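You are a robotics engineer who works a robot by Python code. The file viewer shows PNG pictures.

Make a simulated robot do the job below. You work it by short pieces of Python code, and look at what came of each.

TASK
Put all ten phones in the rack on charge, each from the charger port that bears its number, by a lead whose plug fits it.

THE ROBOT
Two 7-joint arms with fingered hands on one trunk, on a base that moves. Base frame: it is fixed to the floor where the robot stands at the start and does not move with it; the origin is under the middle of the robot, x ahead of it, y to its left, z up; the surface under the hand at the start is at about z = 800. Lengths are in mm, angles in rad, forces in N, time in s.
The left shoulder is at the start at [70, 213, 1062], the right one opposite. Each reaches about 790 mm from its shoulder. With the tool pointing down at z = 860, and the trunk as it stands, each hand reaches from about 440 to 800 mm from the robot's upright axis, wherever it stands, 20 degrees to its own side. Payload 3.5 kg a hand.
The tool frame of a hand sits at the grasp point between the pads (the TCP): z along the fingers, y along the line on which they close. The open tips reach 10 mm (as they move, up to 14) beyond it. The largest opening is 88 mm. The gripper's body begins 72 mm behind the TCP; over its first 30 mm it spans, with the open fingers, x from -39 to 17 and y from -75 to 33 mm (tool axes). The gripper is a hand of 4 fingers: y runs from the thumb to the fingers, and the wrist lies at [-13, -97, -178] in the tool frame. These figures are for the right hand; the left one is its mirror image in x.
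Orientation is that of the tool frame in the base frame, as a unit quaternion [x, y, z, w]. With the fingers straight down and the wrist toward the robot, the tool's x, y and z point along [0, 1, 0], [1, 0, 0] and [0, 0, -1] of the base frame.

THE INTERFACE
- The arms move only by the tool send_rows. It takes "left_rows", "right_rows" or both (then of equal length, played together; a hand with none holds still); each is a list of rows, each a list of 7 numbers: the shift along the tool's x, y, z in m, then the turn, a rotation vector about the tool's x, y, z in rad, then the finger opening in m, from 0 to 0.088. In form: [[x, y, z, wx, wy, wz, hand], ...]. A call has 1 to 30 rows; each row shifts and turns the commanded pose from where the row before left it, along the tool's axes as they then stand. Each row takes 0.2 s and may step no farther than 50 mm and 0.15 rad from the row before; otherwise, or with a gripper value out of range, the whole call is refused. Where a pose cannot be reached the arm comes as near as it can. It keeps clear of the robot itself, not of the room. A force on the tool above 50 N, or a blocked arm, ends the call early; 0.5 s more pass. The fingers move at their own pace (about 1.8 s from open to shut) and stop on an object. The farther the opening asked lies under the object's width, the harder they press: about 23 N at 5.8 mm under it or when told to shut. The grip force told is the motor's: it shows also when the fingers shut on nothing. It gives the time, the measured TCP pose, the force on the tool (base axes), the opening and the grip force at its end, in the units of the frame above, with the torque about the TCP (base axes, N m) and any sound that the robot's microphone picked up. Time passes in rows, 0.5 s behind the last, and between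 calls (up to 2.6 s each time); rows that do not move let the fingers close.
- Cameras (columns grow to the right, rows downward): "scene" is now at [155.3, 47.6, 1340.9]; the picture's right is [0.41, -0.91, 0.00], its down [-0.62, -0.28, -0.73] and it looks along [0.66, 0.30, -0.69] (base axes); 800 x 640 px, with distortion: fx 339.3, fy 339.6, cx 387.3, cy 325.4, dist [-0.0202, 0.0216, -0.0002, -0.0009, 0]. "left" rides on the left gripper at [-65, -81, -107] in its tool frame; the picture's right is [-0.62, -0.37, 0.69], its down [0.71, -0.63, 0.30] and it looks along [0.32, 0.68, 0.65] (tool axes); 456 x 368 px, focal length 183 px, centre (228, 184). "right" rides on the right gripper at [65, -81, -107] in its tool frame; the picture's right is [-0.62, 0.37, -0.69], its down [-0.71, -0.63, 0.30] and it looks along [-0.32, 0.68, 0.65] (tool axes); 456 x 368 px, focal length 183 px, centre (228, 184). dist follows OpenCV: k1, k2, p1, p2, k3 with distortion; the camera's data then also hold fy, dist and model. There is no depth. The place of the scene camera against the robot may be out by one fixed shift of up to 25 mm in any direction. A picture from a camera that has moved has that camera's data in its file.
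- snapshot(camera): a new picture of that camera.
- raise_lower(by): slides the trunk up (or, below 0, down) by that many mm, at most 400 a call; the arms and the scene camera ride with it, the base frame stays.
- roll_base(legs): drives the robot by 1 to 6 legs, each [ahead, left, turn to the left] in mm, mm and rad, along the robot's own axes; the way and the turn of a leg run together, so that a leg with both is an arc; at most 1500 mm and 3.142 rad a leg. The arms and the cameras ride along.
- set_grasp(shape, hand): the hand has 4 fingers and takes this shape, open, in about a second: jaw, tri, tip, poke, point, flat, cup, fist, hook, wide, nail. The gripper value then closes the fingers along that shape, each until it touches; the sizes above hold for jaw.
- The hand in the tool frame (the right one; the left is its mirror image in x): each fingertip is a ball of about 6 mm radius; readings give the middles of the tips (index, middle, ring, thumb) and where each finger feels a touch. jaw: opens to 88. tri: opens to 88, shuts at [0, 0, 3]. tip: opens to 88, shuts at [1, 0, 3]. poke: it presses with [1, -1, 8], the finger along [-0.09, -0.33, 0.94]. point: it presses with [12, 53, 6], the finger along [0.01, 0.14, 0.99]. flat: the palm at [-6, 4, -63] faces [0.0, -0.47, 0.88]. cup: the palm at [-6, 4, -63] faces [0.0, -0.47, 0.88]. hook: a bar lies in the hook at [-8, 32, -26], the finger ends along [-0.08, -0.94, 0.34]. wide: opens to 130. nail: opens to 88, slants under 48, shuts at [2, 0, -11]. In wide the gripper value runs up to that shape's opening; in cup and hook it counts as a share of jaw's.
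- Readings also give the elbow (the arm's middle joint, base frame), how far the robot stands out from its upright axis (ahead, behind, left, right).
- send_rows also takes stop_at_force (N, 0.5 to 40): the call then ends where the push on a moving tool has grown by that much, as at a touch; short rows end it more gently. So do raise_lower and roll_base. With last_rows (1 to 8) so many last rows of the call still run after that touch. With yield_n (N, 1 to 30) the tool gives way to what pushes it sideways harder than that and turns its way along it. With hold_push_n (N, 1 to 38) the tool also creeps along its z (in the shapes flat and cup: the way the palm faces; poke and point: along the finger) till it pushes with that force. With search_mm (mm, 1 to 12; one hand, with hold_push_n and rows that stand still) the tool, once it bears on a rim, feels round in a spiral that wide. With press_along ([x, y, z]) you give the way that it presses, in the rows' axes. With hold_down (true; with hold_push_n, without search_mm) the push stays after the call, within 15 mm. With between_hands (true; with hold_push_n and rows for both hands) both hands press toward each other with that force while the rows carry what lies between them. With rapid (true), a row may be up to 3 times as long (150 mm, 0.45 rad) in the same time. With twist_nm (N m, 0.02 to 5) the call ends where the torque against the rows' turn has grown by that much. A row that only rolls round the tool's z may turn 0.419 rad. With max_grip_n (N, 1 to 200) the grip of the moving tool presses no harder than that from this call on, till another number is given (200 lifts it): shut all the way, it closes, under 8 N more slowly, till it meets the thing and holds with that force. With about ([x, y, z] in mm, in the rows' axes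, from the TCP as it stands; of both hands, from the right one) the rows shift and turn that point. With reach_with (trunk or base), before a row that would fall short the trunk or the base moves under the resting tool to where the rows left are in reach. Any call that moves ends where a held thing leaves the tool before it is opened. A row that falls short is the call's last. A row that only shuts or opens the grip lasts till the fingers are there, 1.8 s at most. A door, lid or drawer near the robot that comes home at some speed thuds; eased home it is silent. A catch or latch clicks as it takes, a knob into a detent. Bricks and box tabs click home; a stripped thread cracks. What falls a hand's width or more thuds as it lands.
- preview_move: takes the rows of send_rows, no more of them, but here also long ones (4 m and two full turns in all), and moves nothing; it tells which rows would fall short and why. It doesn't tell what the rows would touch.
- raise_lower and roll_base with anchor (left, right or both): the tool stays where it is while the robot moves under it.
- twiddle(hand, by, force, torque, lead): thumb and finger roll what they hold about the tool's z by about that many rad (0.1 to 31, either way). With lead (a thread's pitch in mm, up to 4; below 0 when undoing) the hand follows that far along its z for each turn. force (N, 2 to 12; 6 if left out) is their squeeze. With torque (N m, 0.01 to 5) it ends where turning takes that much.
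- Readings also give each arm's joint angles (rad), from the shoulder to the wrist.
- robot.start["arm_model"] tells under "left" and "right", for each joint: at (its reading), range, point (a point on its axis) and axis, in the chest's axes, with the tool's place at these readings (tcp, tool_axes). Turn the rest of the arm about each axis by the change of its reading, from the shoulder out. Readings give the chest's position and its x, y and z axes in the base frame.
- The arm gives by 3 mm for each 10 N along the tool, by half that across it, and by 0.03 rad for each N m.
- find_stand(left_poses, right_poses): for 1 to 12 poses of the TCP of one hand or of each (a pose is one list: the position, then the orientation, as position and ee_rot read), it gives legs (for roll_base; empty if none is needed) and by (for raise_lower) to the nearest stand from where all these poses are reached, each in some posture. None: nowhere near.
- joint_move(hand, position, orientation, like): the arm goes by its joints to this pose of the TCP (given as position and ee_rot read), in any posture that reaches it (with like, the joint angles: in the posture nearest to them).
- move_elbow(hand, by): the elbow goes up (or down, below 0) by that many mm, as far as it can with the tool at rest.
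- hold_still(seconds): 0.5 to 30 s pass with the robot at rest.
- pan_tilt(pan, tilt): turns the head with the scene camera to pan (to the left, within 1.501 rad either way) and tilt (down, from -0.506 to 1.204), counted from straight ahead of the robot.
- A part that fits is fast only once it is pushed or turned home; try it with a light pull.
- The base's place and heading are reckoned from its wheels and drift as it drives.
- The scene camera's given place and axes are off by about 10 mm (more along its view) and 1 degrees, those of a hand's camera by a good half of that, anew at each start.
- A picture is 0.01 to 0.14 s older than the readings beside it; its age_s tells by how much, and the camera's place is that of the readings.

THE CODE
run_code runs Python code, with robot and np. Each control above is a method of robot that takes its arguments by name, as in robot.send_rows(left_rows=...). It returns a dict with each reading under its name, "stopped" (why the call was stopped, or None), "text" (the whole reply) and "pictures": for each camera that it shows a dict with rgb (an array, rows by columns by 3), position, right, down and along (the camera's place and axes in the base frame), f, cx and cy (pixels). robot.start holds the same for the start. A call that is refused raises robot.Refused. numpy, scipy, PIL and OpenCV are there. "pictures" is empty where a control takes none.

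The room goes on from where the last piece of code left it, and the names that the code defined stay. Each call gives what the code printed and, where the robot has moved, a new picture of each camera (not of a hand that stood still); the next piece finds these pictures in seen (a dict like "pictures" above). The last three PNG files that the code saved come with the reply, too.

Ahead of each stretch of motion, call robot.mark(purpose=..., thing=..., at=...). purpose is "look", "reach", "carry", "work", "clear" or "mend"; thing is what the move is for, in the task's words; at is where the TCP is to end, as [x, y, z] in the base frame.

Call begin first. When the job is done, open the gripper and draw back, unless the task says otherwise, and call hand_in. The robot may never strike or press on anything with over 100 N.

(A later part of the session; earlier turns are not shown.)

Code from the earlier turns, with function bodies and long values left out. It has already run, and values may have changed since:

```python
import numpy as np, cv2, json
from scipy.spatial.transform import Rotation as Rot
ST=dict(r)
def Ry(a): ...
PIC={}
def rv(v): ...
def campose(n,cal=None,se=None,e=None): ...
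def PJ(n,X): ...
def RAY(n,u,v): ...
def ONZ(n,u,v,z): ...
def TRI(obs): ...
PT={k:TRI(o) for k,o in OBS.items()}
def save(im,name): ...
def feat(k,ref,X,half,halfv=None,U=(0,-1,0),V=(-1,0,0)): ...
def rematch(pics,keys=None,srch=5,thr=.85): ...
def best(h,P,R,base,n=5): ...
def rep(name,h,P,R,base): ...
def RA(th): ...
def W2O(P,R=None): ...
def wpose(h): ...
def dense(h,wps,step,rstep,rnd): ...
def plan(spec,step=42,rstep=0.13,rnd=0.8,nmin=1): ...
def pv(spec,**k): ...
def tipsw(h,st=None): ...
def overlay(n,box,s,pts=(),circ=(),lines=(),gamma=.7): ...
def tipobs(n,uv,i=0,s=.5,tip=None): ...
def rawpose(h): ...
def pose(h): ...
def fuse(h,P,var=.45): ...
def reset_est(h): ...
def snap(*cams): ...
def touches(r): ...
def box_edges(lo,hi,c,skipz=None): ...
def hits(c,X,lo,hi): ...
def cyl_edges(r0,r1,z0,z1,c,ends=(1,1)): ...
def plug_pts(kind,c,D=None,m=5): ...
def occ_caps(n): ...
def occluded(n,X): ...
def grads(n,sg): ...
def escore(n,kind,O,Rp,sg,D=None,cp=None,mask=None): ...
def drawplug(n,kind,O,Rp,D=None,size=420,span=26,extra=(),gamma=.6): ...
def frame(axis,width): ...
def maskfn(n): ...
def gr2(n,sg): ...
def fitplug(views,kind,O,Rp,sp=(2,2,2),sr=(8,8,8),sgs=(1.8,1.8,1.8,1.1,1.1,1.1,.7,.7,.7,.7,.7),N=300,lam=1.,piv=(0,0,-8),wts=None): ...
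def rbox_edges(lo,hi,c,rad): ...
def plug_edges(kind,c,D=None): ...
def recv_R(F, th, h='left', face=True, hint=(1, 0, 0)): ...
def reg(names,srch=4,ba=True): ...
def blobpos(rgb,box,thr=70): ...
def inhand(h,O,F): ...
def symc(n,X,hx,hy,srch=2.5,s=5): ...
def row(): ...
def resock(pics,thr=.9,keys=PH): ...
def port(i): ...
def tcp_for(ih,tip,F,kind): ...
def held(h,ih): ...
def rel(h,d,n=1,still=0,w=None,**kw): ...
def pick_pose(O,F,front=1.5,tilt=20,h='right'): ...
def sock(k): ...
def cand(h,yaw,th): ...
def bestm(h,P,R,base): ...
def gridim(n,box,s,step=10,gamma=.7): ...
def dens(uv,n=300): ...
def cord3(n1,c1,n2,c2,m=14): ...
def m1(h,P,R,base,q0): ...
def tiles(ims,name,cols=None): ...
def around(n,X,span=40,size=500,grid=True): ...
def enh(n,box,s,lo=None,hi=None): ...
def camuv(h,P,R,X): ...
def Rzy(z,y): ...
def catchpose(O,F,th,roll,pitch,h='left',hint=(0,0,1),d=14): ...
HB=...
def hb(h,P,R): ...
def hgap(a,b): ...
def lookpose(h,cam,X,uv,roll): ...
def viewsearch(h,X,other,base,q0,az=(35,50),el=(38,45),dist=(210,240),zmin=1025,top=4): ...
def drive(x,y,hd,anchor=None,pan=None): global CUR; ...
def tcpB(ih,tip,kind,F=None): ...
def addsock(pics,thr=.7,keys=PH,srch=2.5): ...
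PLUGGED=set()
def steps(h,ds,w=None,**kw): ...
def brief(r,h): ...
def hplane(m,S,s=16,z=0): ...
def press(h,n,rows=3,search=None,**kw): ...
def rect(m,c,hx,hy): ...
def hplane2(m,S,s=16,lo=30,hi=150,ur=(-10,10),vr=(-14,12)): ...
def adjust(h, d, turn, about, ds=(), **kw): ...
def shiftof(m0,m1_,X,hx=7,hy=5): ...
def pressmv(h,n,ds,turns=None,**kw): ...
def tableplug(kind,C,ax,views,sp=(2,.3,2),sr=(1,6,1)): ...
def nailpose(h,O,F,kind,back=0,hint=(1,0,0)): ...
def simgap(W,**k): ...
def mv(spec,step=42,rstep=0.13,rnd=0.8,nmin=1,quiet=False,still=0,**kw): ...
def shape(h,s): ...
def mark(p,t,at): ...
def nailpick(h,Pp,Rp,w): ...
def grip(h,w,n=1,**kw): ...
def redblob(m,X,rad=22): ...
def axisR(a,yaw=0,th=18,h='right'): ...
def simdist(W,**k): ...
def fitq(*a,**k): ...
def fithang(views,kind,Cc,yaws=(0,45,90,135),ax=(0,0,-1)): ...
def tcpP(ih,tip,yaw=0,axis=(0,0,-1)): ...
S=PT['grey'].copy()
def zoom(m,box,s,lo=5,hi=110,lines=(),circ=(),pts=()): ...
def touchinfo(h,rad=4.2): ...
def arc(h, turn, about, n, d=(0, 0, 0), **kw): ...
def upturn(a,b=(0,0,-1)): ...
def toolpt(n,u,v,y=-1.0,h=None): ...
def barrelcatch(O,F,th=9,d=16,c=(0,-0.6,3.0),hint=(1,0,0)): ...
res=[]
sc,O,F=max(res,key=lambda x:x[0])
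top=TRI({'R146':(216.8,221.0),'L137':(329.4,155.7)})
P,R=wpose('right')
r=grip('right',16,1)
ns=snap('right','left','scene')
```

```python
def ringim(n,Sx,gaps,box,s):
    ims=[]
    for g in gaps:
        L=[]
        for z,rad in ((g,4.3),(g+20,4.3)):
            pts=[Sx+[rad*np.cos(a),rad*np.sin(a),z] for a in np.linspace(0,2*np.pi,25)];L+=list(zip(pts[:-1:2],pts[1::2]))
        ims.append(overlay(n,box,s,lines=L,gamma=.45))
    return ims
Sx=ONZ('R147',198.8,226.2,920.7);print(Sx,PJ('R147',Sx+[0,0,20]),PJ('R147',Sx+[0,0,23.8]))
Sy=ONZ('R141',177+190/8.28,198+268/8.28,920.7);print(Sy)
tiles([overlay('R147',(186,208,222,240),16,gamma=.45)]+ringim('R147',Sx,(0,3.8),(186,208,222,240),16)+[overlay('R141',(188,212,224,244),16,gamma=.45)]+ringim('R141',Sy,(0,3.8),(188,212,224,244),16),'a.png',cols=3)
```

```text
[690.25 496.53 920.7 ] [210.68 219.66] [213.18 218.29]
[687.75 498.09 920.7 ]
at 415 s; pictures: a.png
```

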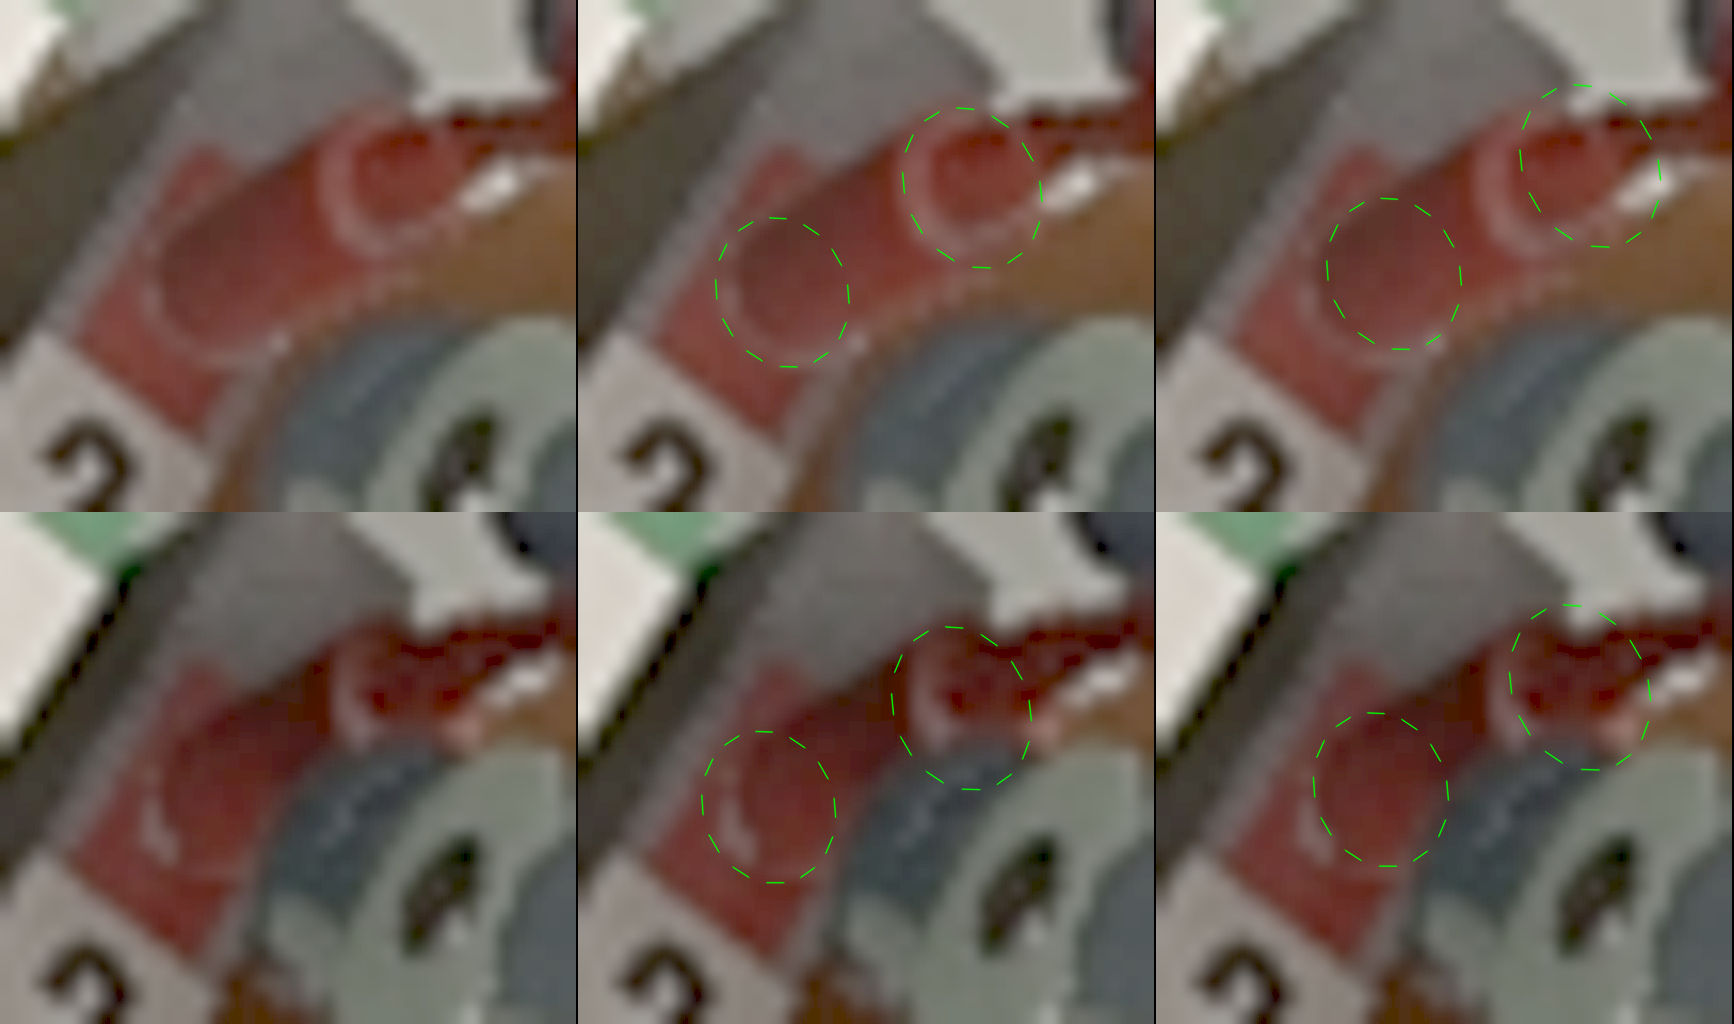

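```python
P,R=wpose('right')
topc=ONZ('R147',210.4,219.3,941.0);print(topc,R.T@(topc+[0,0,5.5]-P))
d=topc+[0,0,5.5]-(P+R@np.array([0.6,-0.3,3.0]));print(d)
d=d-0.5*np.sign(d)*(np.abs(d)>1)
mark('work','red lead barrel plug into phone 2',P+d)
r=steps('right',[d/2,d/2,(0,0,0)],w=16)
ns=snap('right','left')
T=tipsw('right');P,R=wpose('right')
tiles([overlay(ns[0],(192,196,240,240),14,gamma=.45,circ=[(T[0],5.5),(T[3],5.5)],pts=[P+R@np.array([0.6,-0.3,3.0]),P+R@np.array([0.6,-0.3,3.0])-[0,0,5.5]]),around(ns[1],S+[0,0,16],24,616)],'a.png')
```

```text
[690.13 497.01 941.  ] [3.94 2.04 6.67]
[ 2.34  3.91 -3.07]
right [688.  493.8 949.5] F [-0.5, 0.2, -0.5] w 15.4 g 0.0 t 415.9  []
   moved [-0.01  1.69 -2.95]
snap ['R148', 'L139']
at 416 s; pictures: scene, a.png
```

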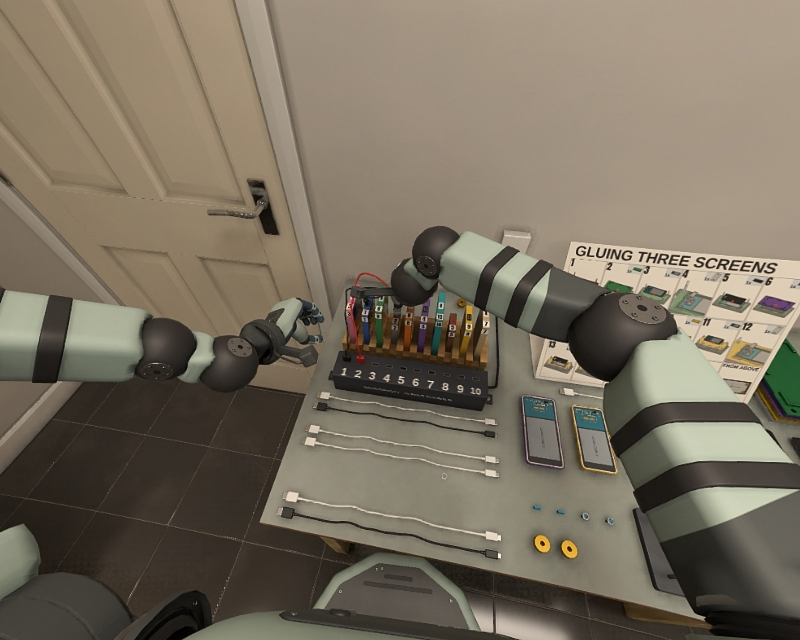

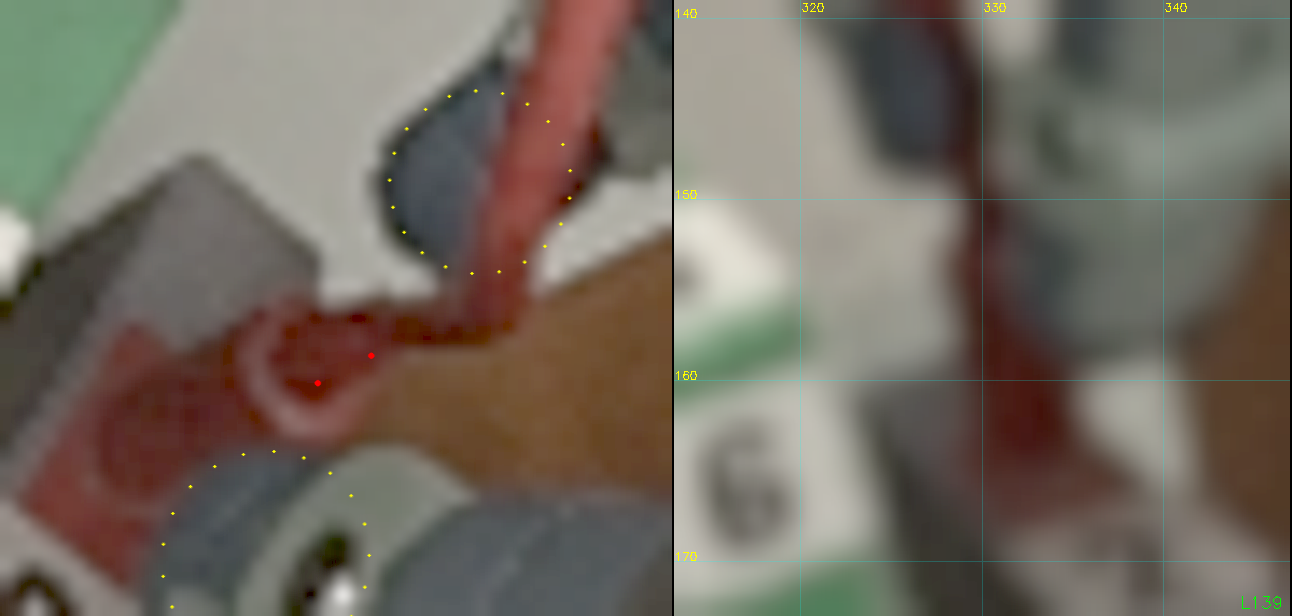

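```python
P,R=wpose('right')
r=steps('right',[R@np.array([1.1,0.2,0]),(0,0,0)],w=16)
r=grip('right',0,2,max_grip_n=8)
ns=snap('right')
T=tipsw('right');P,R=wpose('right')
tiles([overlay(ns[0],(192,196,240,240),14,gamma=.45,circ=[(T[0],5.5),(T[3],5.5)],pts=[P+R@np.array([0.6,-0.3,3.0]),P+R@np.array([0.6,-0.3,3.0])-[0,0,5.5]])],'a.png')
```

```text
right [688.1 494.9 948.6] F [0.4, 0.2, -0.8] w 15.4 g 0.0 t 416.3  []
   moved [-0.51  0.5  -0.83]
right [688.1 494.9 948.6] F [-0.7, -0.2, 2.3] w 0.2 g 6.8 t 417.8  ['right_mean force: [-0.01, -0.02, 0.59]', 'right_touch: [[0.7, 3.0, 4.6], -, -, [1.1, -3.0, 5.3]]']
   tips [[0.9, 5.9, 3.9], [-7.3, -3.4, -44.1], [-21.4, -6.1, -50.6], [0.0, -7.6, 3.7]]
snap ['R149']
at 418 s; pictures: scene, right, a.png
```

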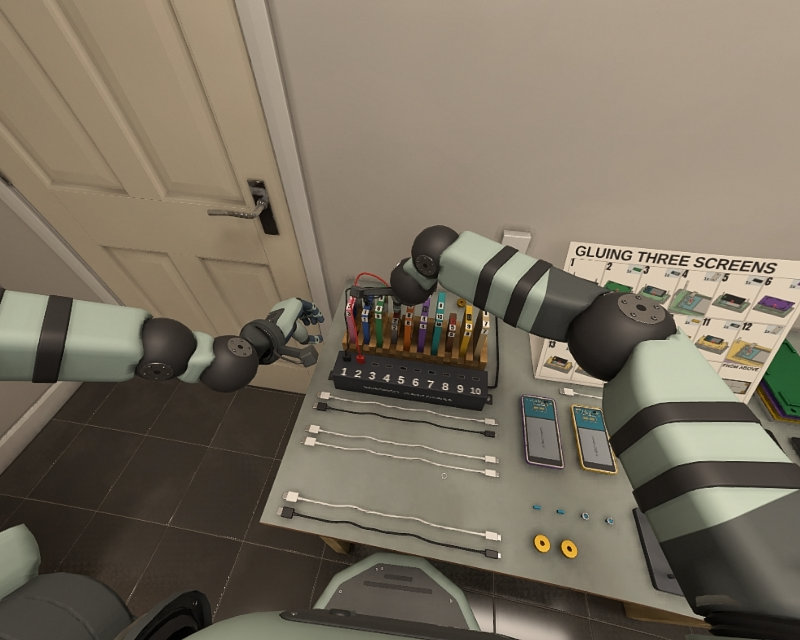

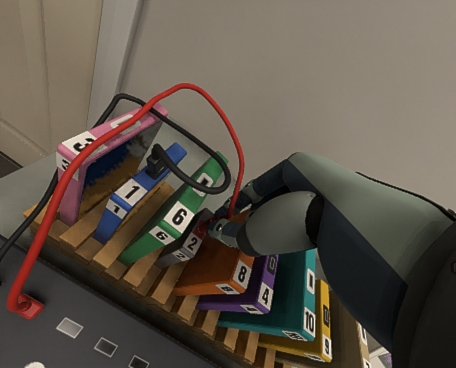

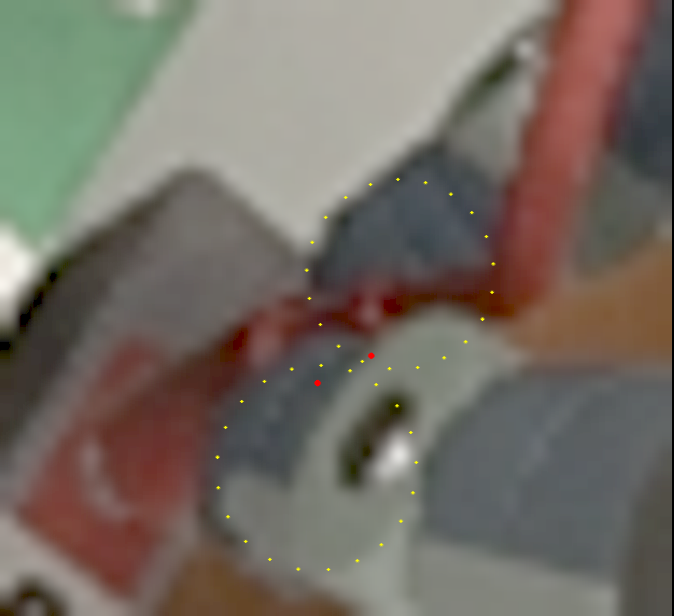

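```python
r=pressmv('right',14.5,[(-0.3,-0.5,0),(-0.3,-0.4,0),(0,0,0),(0,0,0)])
print(ST['right_fingertips'],[l for l in r['text'].split('\n') if 'right_wrist_torque' in l or 'hear' in l])
ns=snap('right')
T=tipsw('right');P,R=wpose('right')
tiles([overlay(ns[0],(192,196,240,240),14,gamma=.45)],'a.png')
```

```text
right [687.8 493.6 945.2] F [-0.1, 0.1, 8.3] w 0.2 g 5.2 t 419.0  ['right_mean force: [0.32, -0.54, 8.92]', 'right_touch: [[1.7, 3.0, 5.9], -, -, [-0.4, -4.6, 5.3]]', 'heard: snap']
   moved [-0.21 -1.84 -4.73]
[[0.9, 5.9, 3.9], [-7.2, -2.1, -45.9], [-20.7, -4.6, -52.5], [0.0, -7.6, 3.7]] ['right_wrist_torque: [-0.01, 0.04, -0.03]', 'heard: snap']
snap ['R150']
at 419 s; pictures: scene, right, a.png
```

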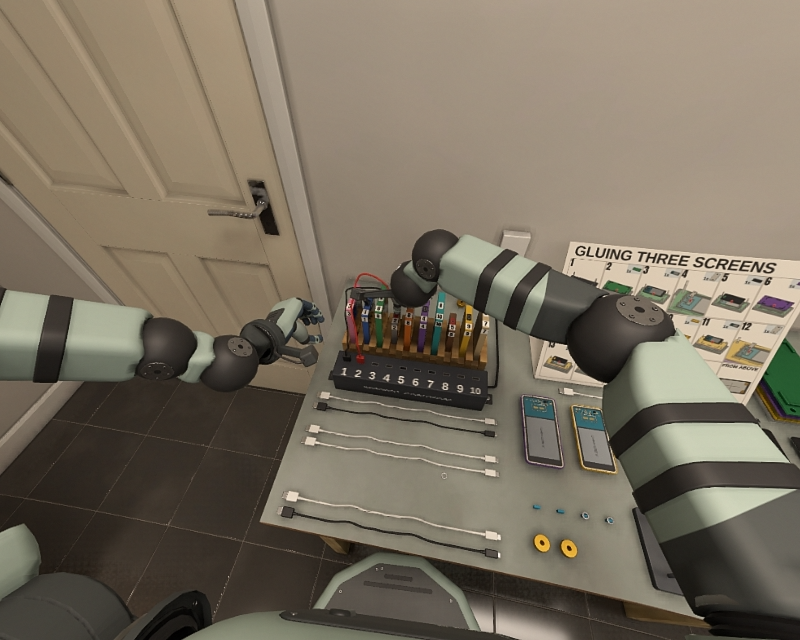

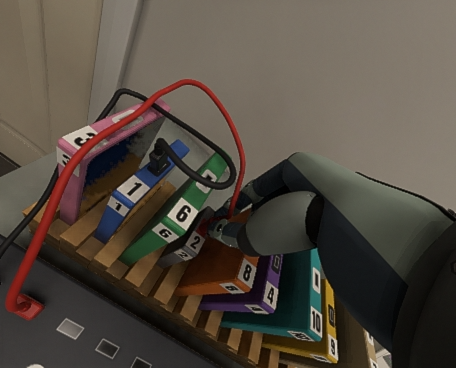

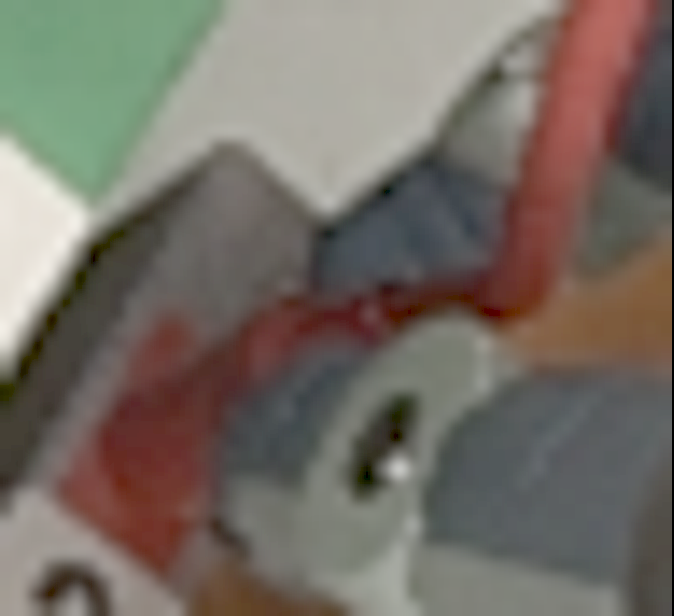

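```python
r=steps('right',[(0,0.5,2.5),(0,0.3,2.5),(0,0,1),(0,0,0),(0,0,0)])
n0=snap('right')
mark('clear','red lead barrel plug',[680,470,1010])
r=grip('right',20,1)
P,R=wpose('right')
r=mv({'right':[(P+[0,-5,10],R,20),(P+[-3,-18,40],R,20),(np.array([660,455,1020.]),R,20)]},step=14)
PLUGGED.add('grey')
ns=snap('right','left','scene')
tiles([overlay(n0[0],(192,196,240,240),14,gamma=.45),around(ns[0],PT['blue']+[0,0,15],45,616),around(ns[1],PT['blue']+[0,0,15],45,616)],'a.png')
```

```text
right [687.1 494.1 947.2] F [0.4, 0.3, 0.9] w 0.2 g 4.2 t 420.4  ['right_mean force: [0.38, 0.12, 1.2]', 'right_touch: [[1.5, 3.4, 4.5], -, -, [0.6, -3.8, 4.1]]']
   moved [-1.04 -0.42  1.5 ]
snap ['R151']
right [687.4 494.7 947. ] F [-0.5, 0.3, 0.2] w 19.2 g 0.1 t 421.4  ['right_mean force: [0.25, 0.15, 0.48]']
   tips [[0.7, 15.9, 4.2], [-6.9, -3.8, -39.9], [-20.3, -5.8, -46.5], [-0.6, -17.3, 1.1]]
right [ 660.2  455.3 1020.5] F [1.1, 0.0, 0.6] w 19.3 g 0.0 t 423.4  []
   err [0.3 0.7 1.1] [-0.1  0.1 -0.1] q [1.7, 0.2, 1.6, 1.4, 1.3, 0.5, -0.3]
snap ['R152', 'L140', 'S100']
at 423 s; pictures: scene, right, a.png
```

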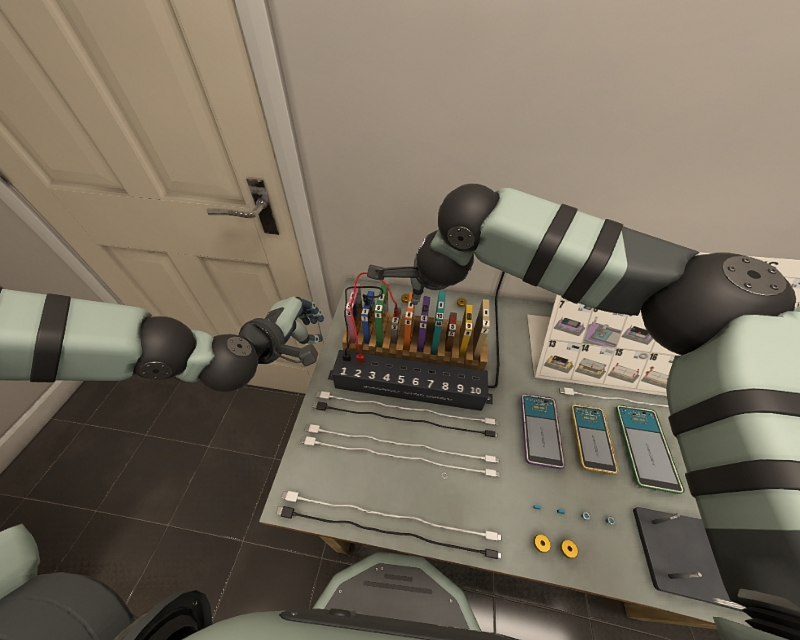

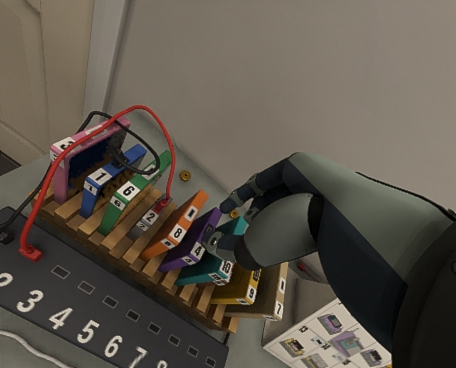

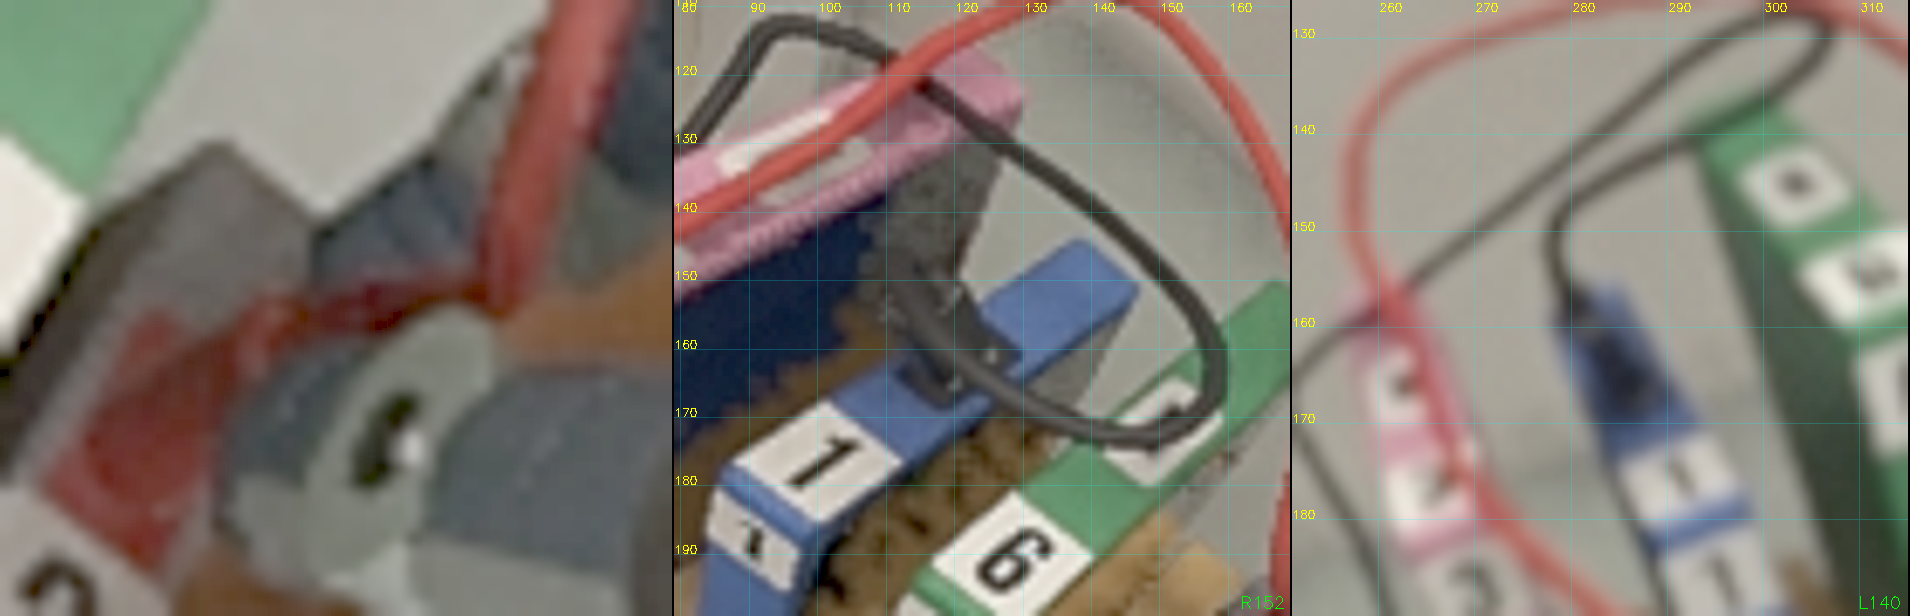

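```python
Sb=PT['blue']
vs=['R152','R147','R131','R127','L140']
res=[]
for a in ([0.34,0,-0.94],[0.15,0,-1]):
    O,F,sc=fitq(['R152','R147','R131'],'M',Sb+[-1,0,2],frame(a,[1,0,0]),sp=(1.5,1.5,1.5),sr=(8,6,4)); print(O,F[:,2],F[:,0],sc);res.append((sc,O,F))
sc,Ob,Fb=max(res,key=lambda x:x[0])
tiles([drawplug(n,'M',Ob,Fb,size=380,gamma=.4,extra=[(Sb,2)]) for n in vs],'a.png')
```

```text
[683.89 558.21 951.46] [ 0.33 -0.13 -0.94] [0.94 0.06 0.32] 82.7
[682.86 555.66 949.68] [ 0.14 -0.29 -0.95] [ 0.99 -0.02  0.15] 98.9
at 423 s; pictures: a.png
```

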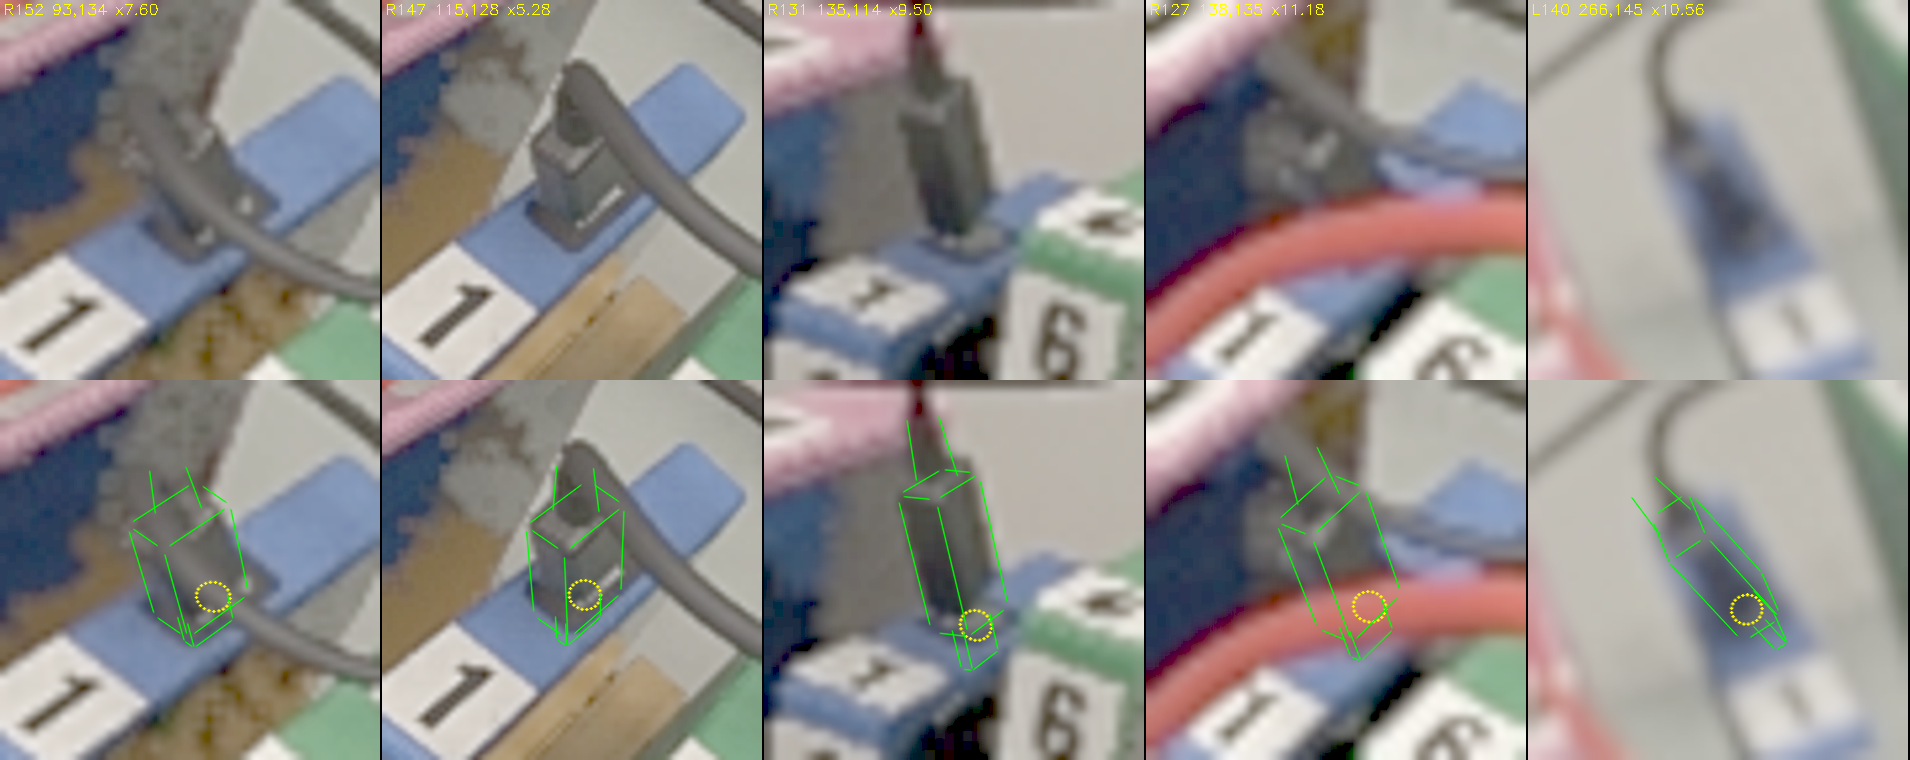

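```python
print(HB)
tiles([gridim('R152',(0,90,200,270),4.5,10,gamma=.6),gridim('L140',(235,105,345,275),4.7,10,gamma=.6),gridim('S100',(335,262,410,370),7.4,10,gamma=.6)],'a.png')
```

```text
[[   0.    0.    0.   12.]
 [   6.   33.  -24.   11.]
 [ -14.   20.  -30.   16.]
 [  -9.   22.  -66.   28.]
 [   5.  -24.  -40.   18.]
 [ -10.  -20.  -95.   42.]
 [ -13.  -55. -125.   45.]
 [ -13.  -97. -178.   48.]
 [  65.  -81. -107.   26.]]
at 423 s; pictures: a.png
```

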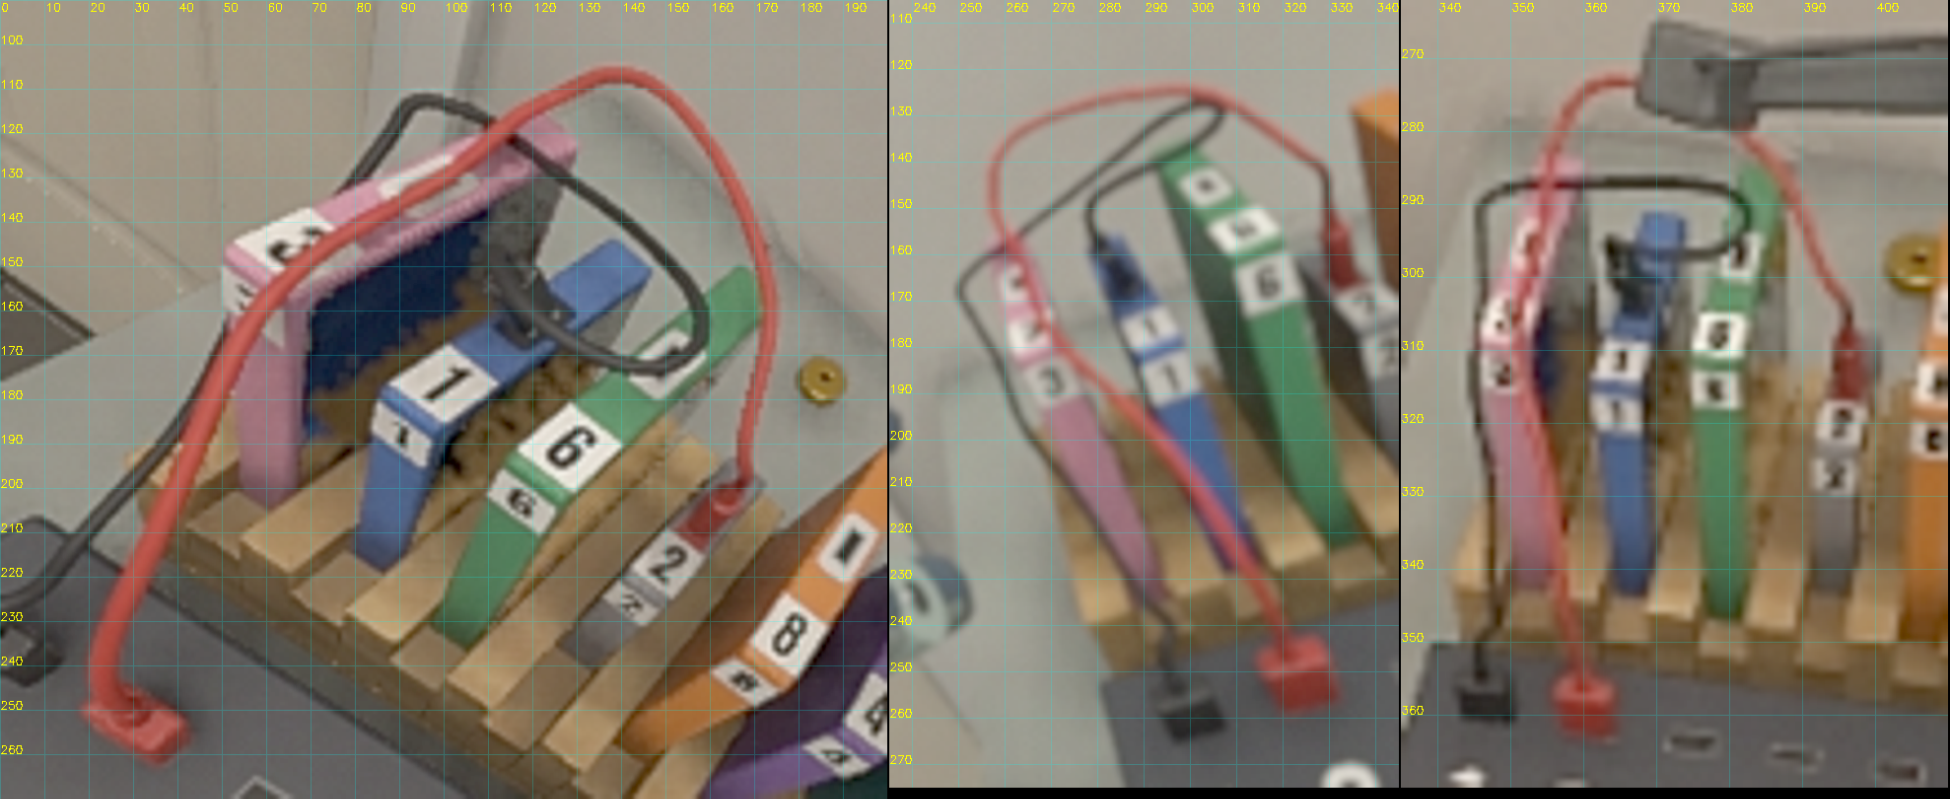

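```python
def cordtri(ref,pts,others,m=16):
    # for samples along ref polyline choose depth that best meets the polylines in the other views (monotone DP)
    a=dens(pts,m);Ds={n:dens(c,300) for n,c in others.items()};ds=np.arange(30,750,1.5);cost=[];XX=[]
    for q in a:
        o,d=RAY(ref,*q);X=o+ds[:,None]*d;c=np.zeros(len(ds))
        for n,D in Ds.items():
            R,t=campose(n);zz=((X-t)@R)[:,2];uv=np.array([PJ(n,x) for x in X]);e=np.linalg.norm(uv[:,None]-D[None],axis=2).min(1)*np.maximum(zz,1)/PIC[n]['K'][0,0]
            c+=np.where(zz>15,np.minimum(e,12),12)
        cost.append(c);XX.append(X)
    acc=cost[0];bk=[]
    for k in range(1,m):
        T=0.004*np.linalg.norm(XX[k][:,None]-XX[k-1][None],axis=2)**2+acc[None];j=T.argmin(1);bk.append(j);acc=T.min(1)+cost[k]
    j=acc.argmin();idx=[j]
    for b in bk[::-1]: j=b[j];idx.append(j)
    idx=idx[::-1];C=np.array([XX[k][i] for k,i in enumerate(idx)]);e=[cost[k][i] for k,i in enumerate(idx)]
    return np.c_[C,e,np.r_[0,np.cumsum(np.linalg.norm(np.diff(C,axis=0),axis=1))]]
Cred=cordtri('L140',[(318,243),(305,213),(285,190),(268,176),(259,155),(259,138),(272,129),(297,124.5),(315,132),(327,142),(329,153)],
  {'R152':[(24,245),(32,220),(47,183),(62,154),(85,137),(112,119),(138,107),(158,122),(171,152),(171,175),(167,198)],'S100':[(360,354),(357,335),(353,318),(352,305),(355,286),(359,275),(368,273),(384,282),(391,295),(397,305)]},m=16)
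print(Cred.round(0))
Cblk=cordtri('L140',[(280,157),(278,150),(283,144),(293,140),(302,136),(306,130),(301,127),(288,136),(275,147),(260,159),(251,167),(256,182),(265,200),(280,220),(295,243)],
  {'R152':[(113,153),(116,159),(128,168),(145,174),(155,170),(158,160),(150,146),(130,131),(110,118),(95,112),(85,124),(70,145),(50,172),(30,200),(5,222)],'S100':[(366,300),(364,296),(372,297),(381,296),(384,292),(381,288),(365,287),(350,288),(346,293),(346,315),(348,335),(347,352)]},m=20)
print(Cblk.round(0))
```

```text
[[593. 558. 892.   7.   0.]
 [596. 557. 913.   4.  21.]
 [601. 559. 930.   3.  40.]
 [610. 561. 943.   1.  55.]
 [619. 567. 954.   0.  70.]
 [634. 575. 960.   2.  88.]
 [654. 583. 965.   4. 110.]
 [686. 587. 968.   3. 143.]
 [708. 585. 981.   1. 169.]
 [718. 575. 995.   2. 189.]
 [718. 554. 997.   4. 209.]
 [710. 536. 997.   4. 230.]
 [701. 521. 992.   2. 248.]
 [691. 509. 981.   1. 267.]
 [685. 500. 966.   1. 285.]
 [694. 496. 938.   5. 315.]]
[[674. 561. 973.   3.   0.]
 [665. 557. 991.   7.  21.]
 [656. 546. 998.   1.  37.]
 [658. 535. 996.   1.  49.]
 [673. 522. 994.   3.  69.]
 [685. 529. 998.   2.  83.]
 [697. 539. 987.   2. 102.]
 [704. 552. 979.   1. 118.]
 [705. 565. 974.   1. 133.]
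 [708. 580. 967.   2. 149.]
 [708. 597. 963.   1. 167.]
 [698. 607. 959.   3. 182.]
 [690. 607. 943.   2. 199.]
 [678. 605. 930.   1. 217.]
 [668. 603. 919.   3. 232.]
 [654. 599. 912.   4. 249.]
 [639. 594. 906.   3. 265.]
 [626. 588. 901.   2. 281.]
 [611. 584. 898.   1. 296.]
 [600. 583. 893.   3. 308.]]
at 423 s; pictures: none, as the robot has not moved
```

```python
PN=['pink','blue','green','grey','orange','purple','teal','brown','yellow','beige']
def boxes():
    B=[(np.array([PT[k][0]-39,PT[k][1]-6,800]),np.array([PT[k][0]+42,PT[k][1]+6,PT[k][2]+(30 if k in PLUGGED and 0 else 0)])) for k in PN]
    B+=[(np.array([553,290,800.]),np.array([622,612,863.])),(np.array([620,290,800.]),np.array([750,612,850.])),(np.array([285,-700,700.]),np.array([930,658,800.5])),(np.array([898,-900,0.]),np.array([1200,1200,2000.]))]
    for k in PLUGGED: B.append((PT[k]+[-6,-4.5,0],PT[k]+[6,4.5,30]))
    for i in PORTS: B.append((port(i)+[-4,-8,0],port(i)+[4,8,30]))
    return B
PORTS={1,2}
def clear(h,P,R,skip=0):
    C,rr=hb(h,P,R);C=C[skip:];rr=rr[skip:]
    return min(float((np.linalg.norm(np.maximum(0,np.maximum(lo-C,C-hi)),axis=1)-rr).min()) for lo,hi in boxes())
def curbase():
    c=np.array(ST['chest position']);return [c[0],c[1],c[2],np.degrees(ST['robot x, y, heading'][2])]
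def q_(h): return np.array(ST[h+'_joint angles'])
def vsearch(h,X,others,az,el,dist,cmin=22,gmin=25,top=4,base=None,near=None,uvs=((110,290),(100,200),(130,110),(170,300),(230,80),(170,140),(160,210))):
    out=[];base=base or curbase();sg=1 if h=='right' else -1;P0,R0=near or wpose(h)
    for a in az:
      for e in el:
        for D in dist:
          cam=X+D*np.array([-np.cos(np.radians(e))*np.cos(np.radians(a)),-np.cos(np.radians(e))*np.sin(np.radians(a)),np.sin(np.radians(e))])
          for uv in uvs:
            uv=uv if h=='right' else (456-uv[0],uv[1])
            for roll in range(-90,91,15):
                P,R=lookpose(h,cam,X,uv,roll);c=clear(h,P,R)
                if c<cmin: continue
                g=min([hgap((h,P,R),o) for o in others]+[99])
                if g<gmin: continue
                ang=np.degrees(np.linalg.norm(Rot.from_matrix(R0.T@R).as_rotvec()))
                out.append([D+ang*.5+.1*np.linalg.norm(P-P0),c,g,a,e,D,uv,roll,P,R])
    out.sort(key=lambda o:o[0]);res=[]
    for o in out[:60]:
        m=m1(h,o[8],o[9],base,q_(h))
        if m>.12:
            res.append((o[8],o[9]));print(round(o[0]),'m',m,'clear',round(o[1]),'gap',round(o[2]),o[3:8],o[8].round(),'z',o[9][:,2],'y',o[9][:,1])
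            if len(res)>=top: break
    return res
ab=np.array([0.24,-0.17,-0.955]);ab/=np.linalg.norm(ab);Fb=frame(ab,[1,0,0]);Ob=Sb-ab*2.8
Rg=Rzy(ab,[1,0,0])@Ry(-8);Pg=Ob-13*ab-Rg@np.array([-0.5,-0.5,3]);print(Pg,Rg.round(2),m1('left',Pg,Rg,curbase(),q_('left')),clear('left',Pg,Rg,1))
Rf=rv(np.radians(upturn(ab)))@Rg;Pf=Sb+[0,0,16];print(Rf.round(2),m1('left',Pf,Rf,curbase(),q_('left')))
VS=vsearch('right',Sb+[0,0,8],[('left',Pg,Rg),('left',Pf,Rf)],az=(22,30),el=(22,30,38),dist=(150,180,210))
```

```text
[681.92 560.5  965.85] [[ 0.03  0.97  0.24]
 [ 0.95  0.04 -0.31]
 [-0.31  0.24 -0.92]] 0.82 12.050238475332723
[[-0.02  1.    0.  ]
 [ 0.99  0.02 -0.14]
 [-0.14 -0.   -0.99]] 0.81
217 m 0.32 clear 24 gap 25 [30, 22, 180, (110, 290), 30] [ 690.  481. 1020.] z [ 0.67  0.68 -0.29] y [ 0.58 -0.24  0.78]
231 m 0.63 clear 35 gap 27 [30, 30, 210, (100, 200), 30] [ 665.  449. 1004.] z [ 0.53  0.44 -0.72] y [ 0.82 -0.08  0.56]
231 m 0.65 clear 52 gap 26 [30, 30, 210, (100, 200), 15] [ 672.  458. 1022.] z [ 0.56  0.37 -0.74] y [0.75 0.15 0.65]
235 m 0.56 clear 43 gap 26 [22, 22, 210, (100, 200), 15] [ 650.  458. 1013.] z [ 0.7   0.33 -0.64] y [0.67 0.01 0.74]
at 423 s; pictures: none, as the robot has not moved
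```

```python
shape('left','tip')
Pv,Rv=VS[1]
W={'left':[(np.array([625,630,1015.]),Rg,22),(np.array([678,606,996.]),Rg,22),(np.array([679,578,986.]),Rg,22,12),(Pg+[-1.5,5,9],Rg,22,10)],'right':[(Pv,Rv,20)]}
pv(W,step=25);simgap(W,step=25)
mark('mend','black lead plug in phone 1',Pg)
r=mv(W,step=25,stop_at_force=3.5)
ns=snap('right','left')
tiles([around(ns[0],Sb+[0,0,20],45,760),around(ns[1],Sb+[0,0,20],45,760)],'a.png')
```

```text
11 rows: ['every row is in reach']
gaps [80, 67, 60, 55, 48, 45, 41, 36, 33, 32, 31]
left [681.3 564.4 974.5] F [-0.8, 0.7, -0.7] w 22.0 g 0.2 t 432.0  []
   err [ 1.9 -2.3 -0.9] [-0.2 -0.   0.1] q [2.0, 0.5, 0.6, 1.7, 0.1, 0.4, -0.4]
right [ 664.9  448.4 1003.8] F [0.0, 0.0, 1.1] w 19.3 g 0.0 t 432.0  []
   err [ 0.3 -1.6 -1.1] [-0.2  0.2 -0.1] q [1.8, 0.4, 0.9, 1.9, -0.0, 1.2, -0.6]
snap ['R153', 'L141']
at 432 s; pictures: scene, right, left, a.png
```

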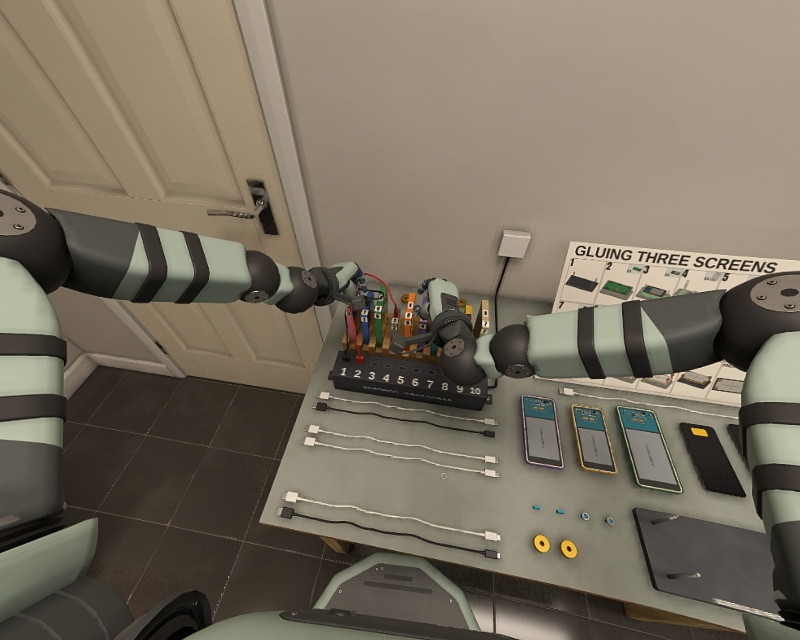

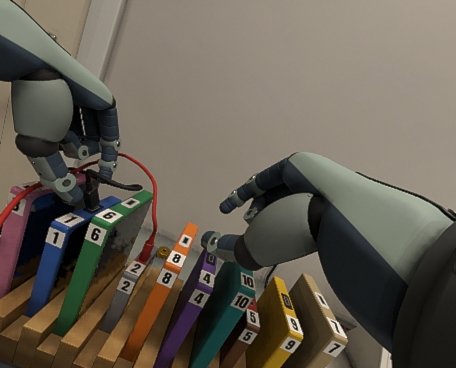

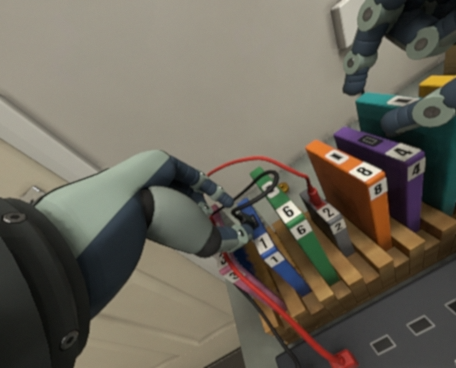

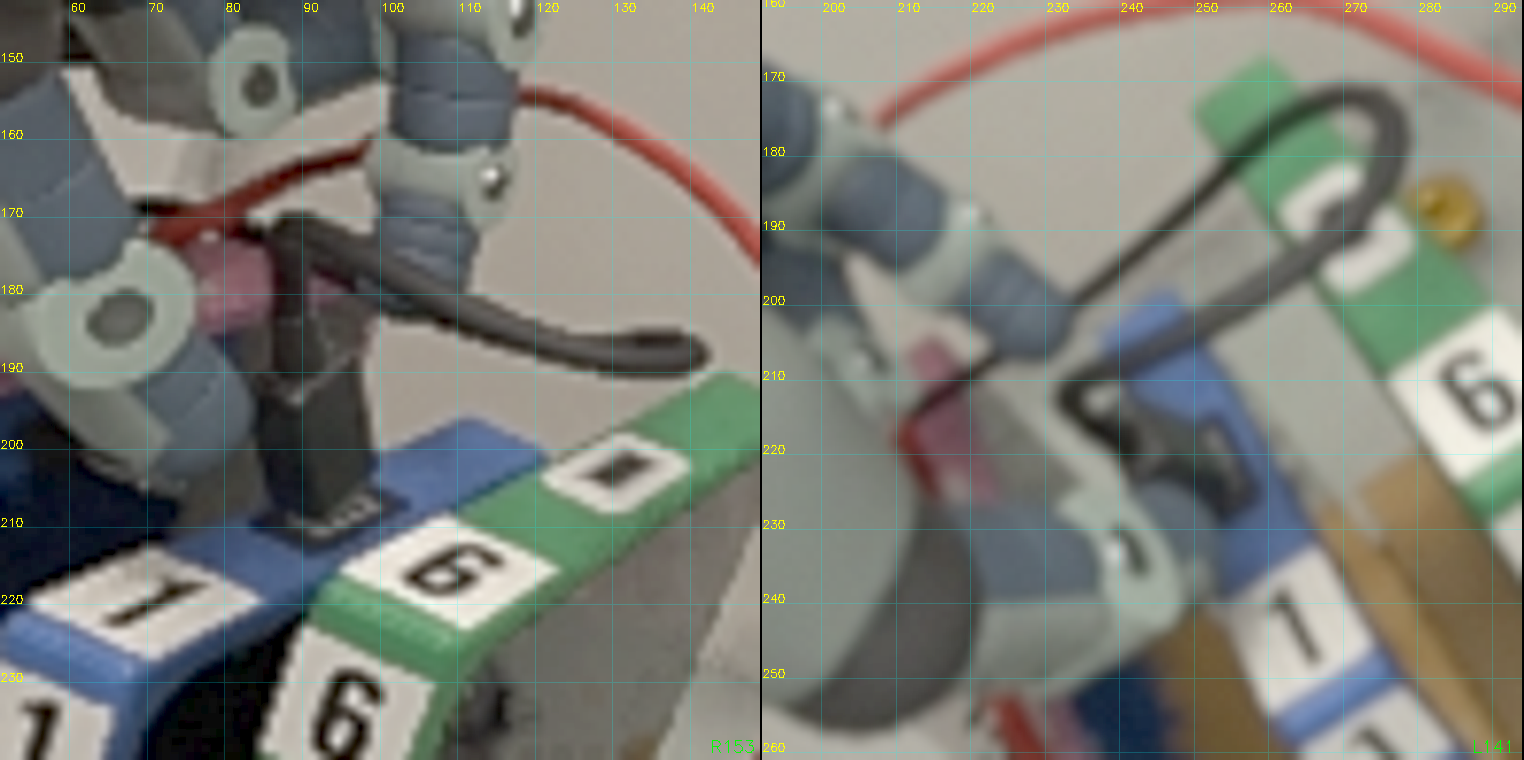

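```python
res=[]
for a in (ab,[0.1,-0.05,-1]):
    O,F,sc=fitq(ns,'M',Sb+[-1,0,2.5],frame(a,[1,0,0]),sp=(1.5,1.5,1.5),sr=(8,6,4)); print(O,F[:,2],F[:,0],sc);res.append((sc,O,F))
sc,Ob,Fb=max(res,key=lambda x:x[0]);ih=inhand('left',Ob,Fb)
T=tipsw('left')
tiles([drawplug(n,'M',Ob,Fb,size=520,gamma=.4,extra=[(Sb,2),(T[0],5.5),(T[3],5.5)]) for n in ns],'a.png')
```

```text
[683.46 555.48 949.74] [ 0.22 -0.29 -0.93] [0.98 0.05 0.21] 92.8
[683.63 555.58 949.5 ] [ 0.19 -0.31 -0.93] [0.98 0.04 0.19] 86.3
in hand left [-0.81 -3.85 26.02] axis [ 0.02 -0.02  1.  ] width [0.01 1.   0.02]
at 432 s; pictures: a.png
```

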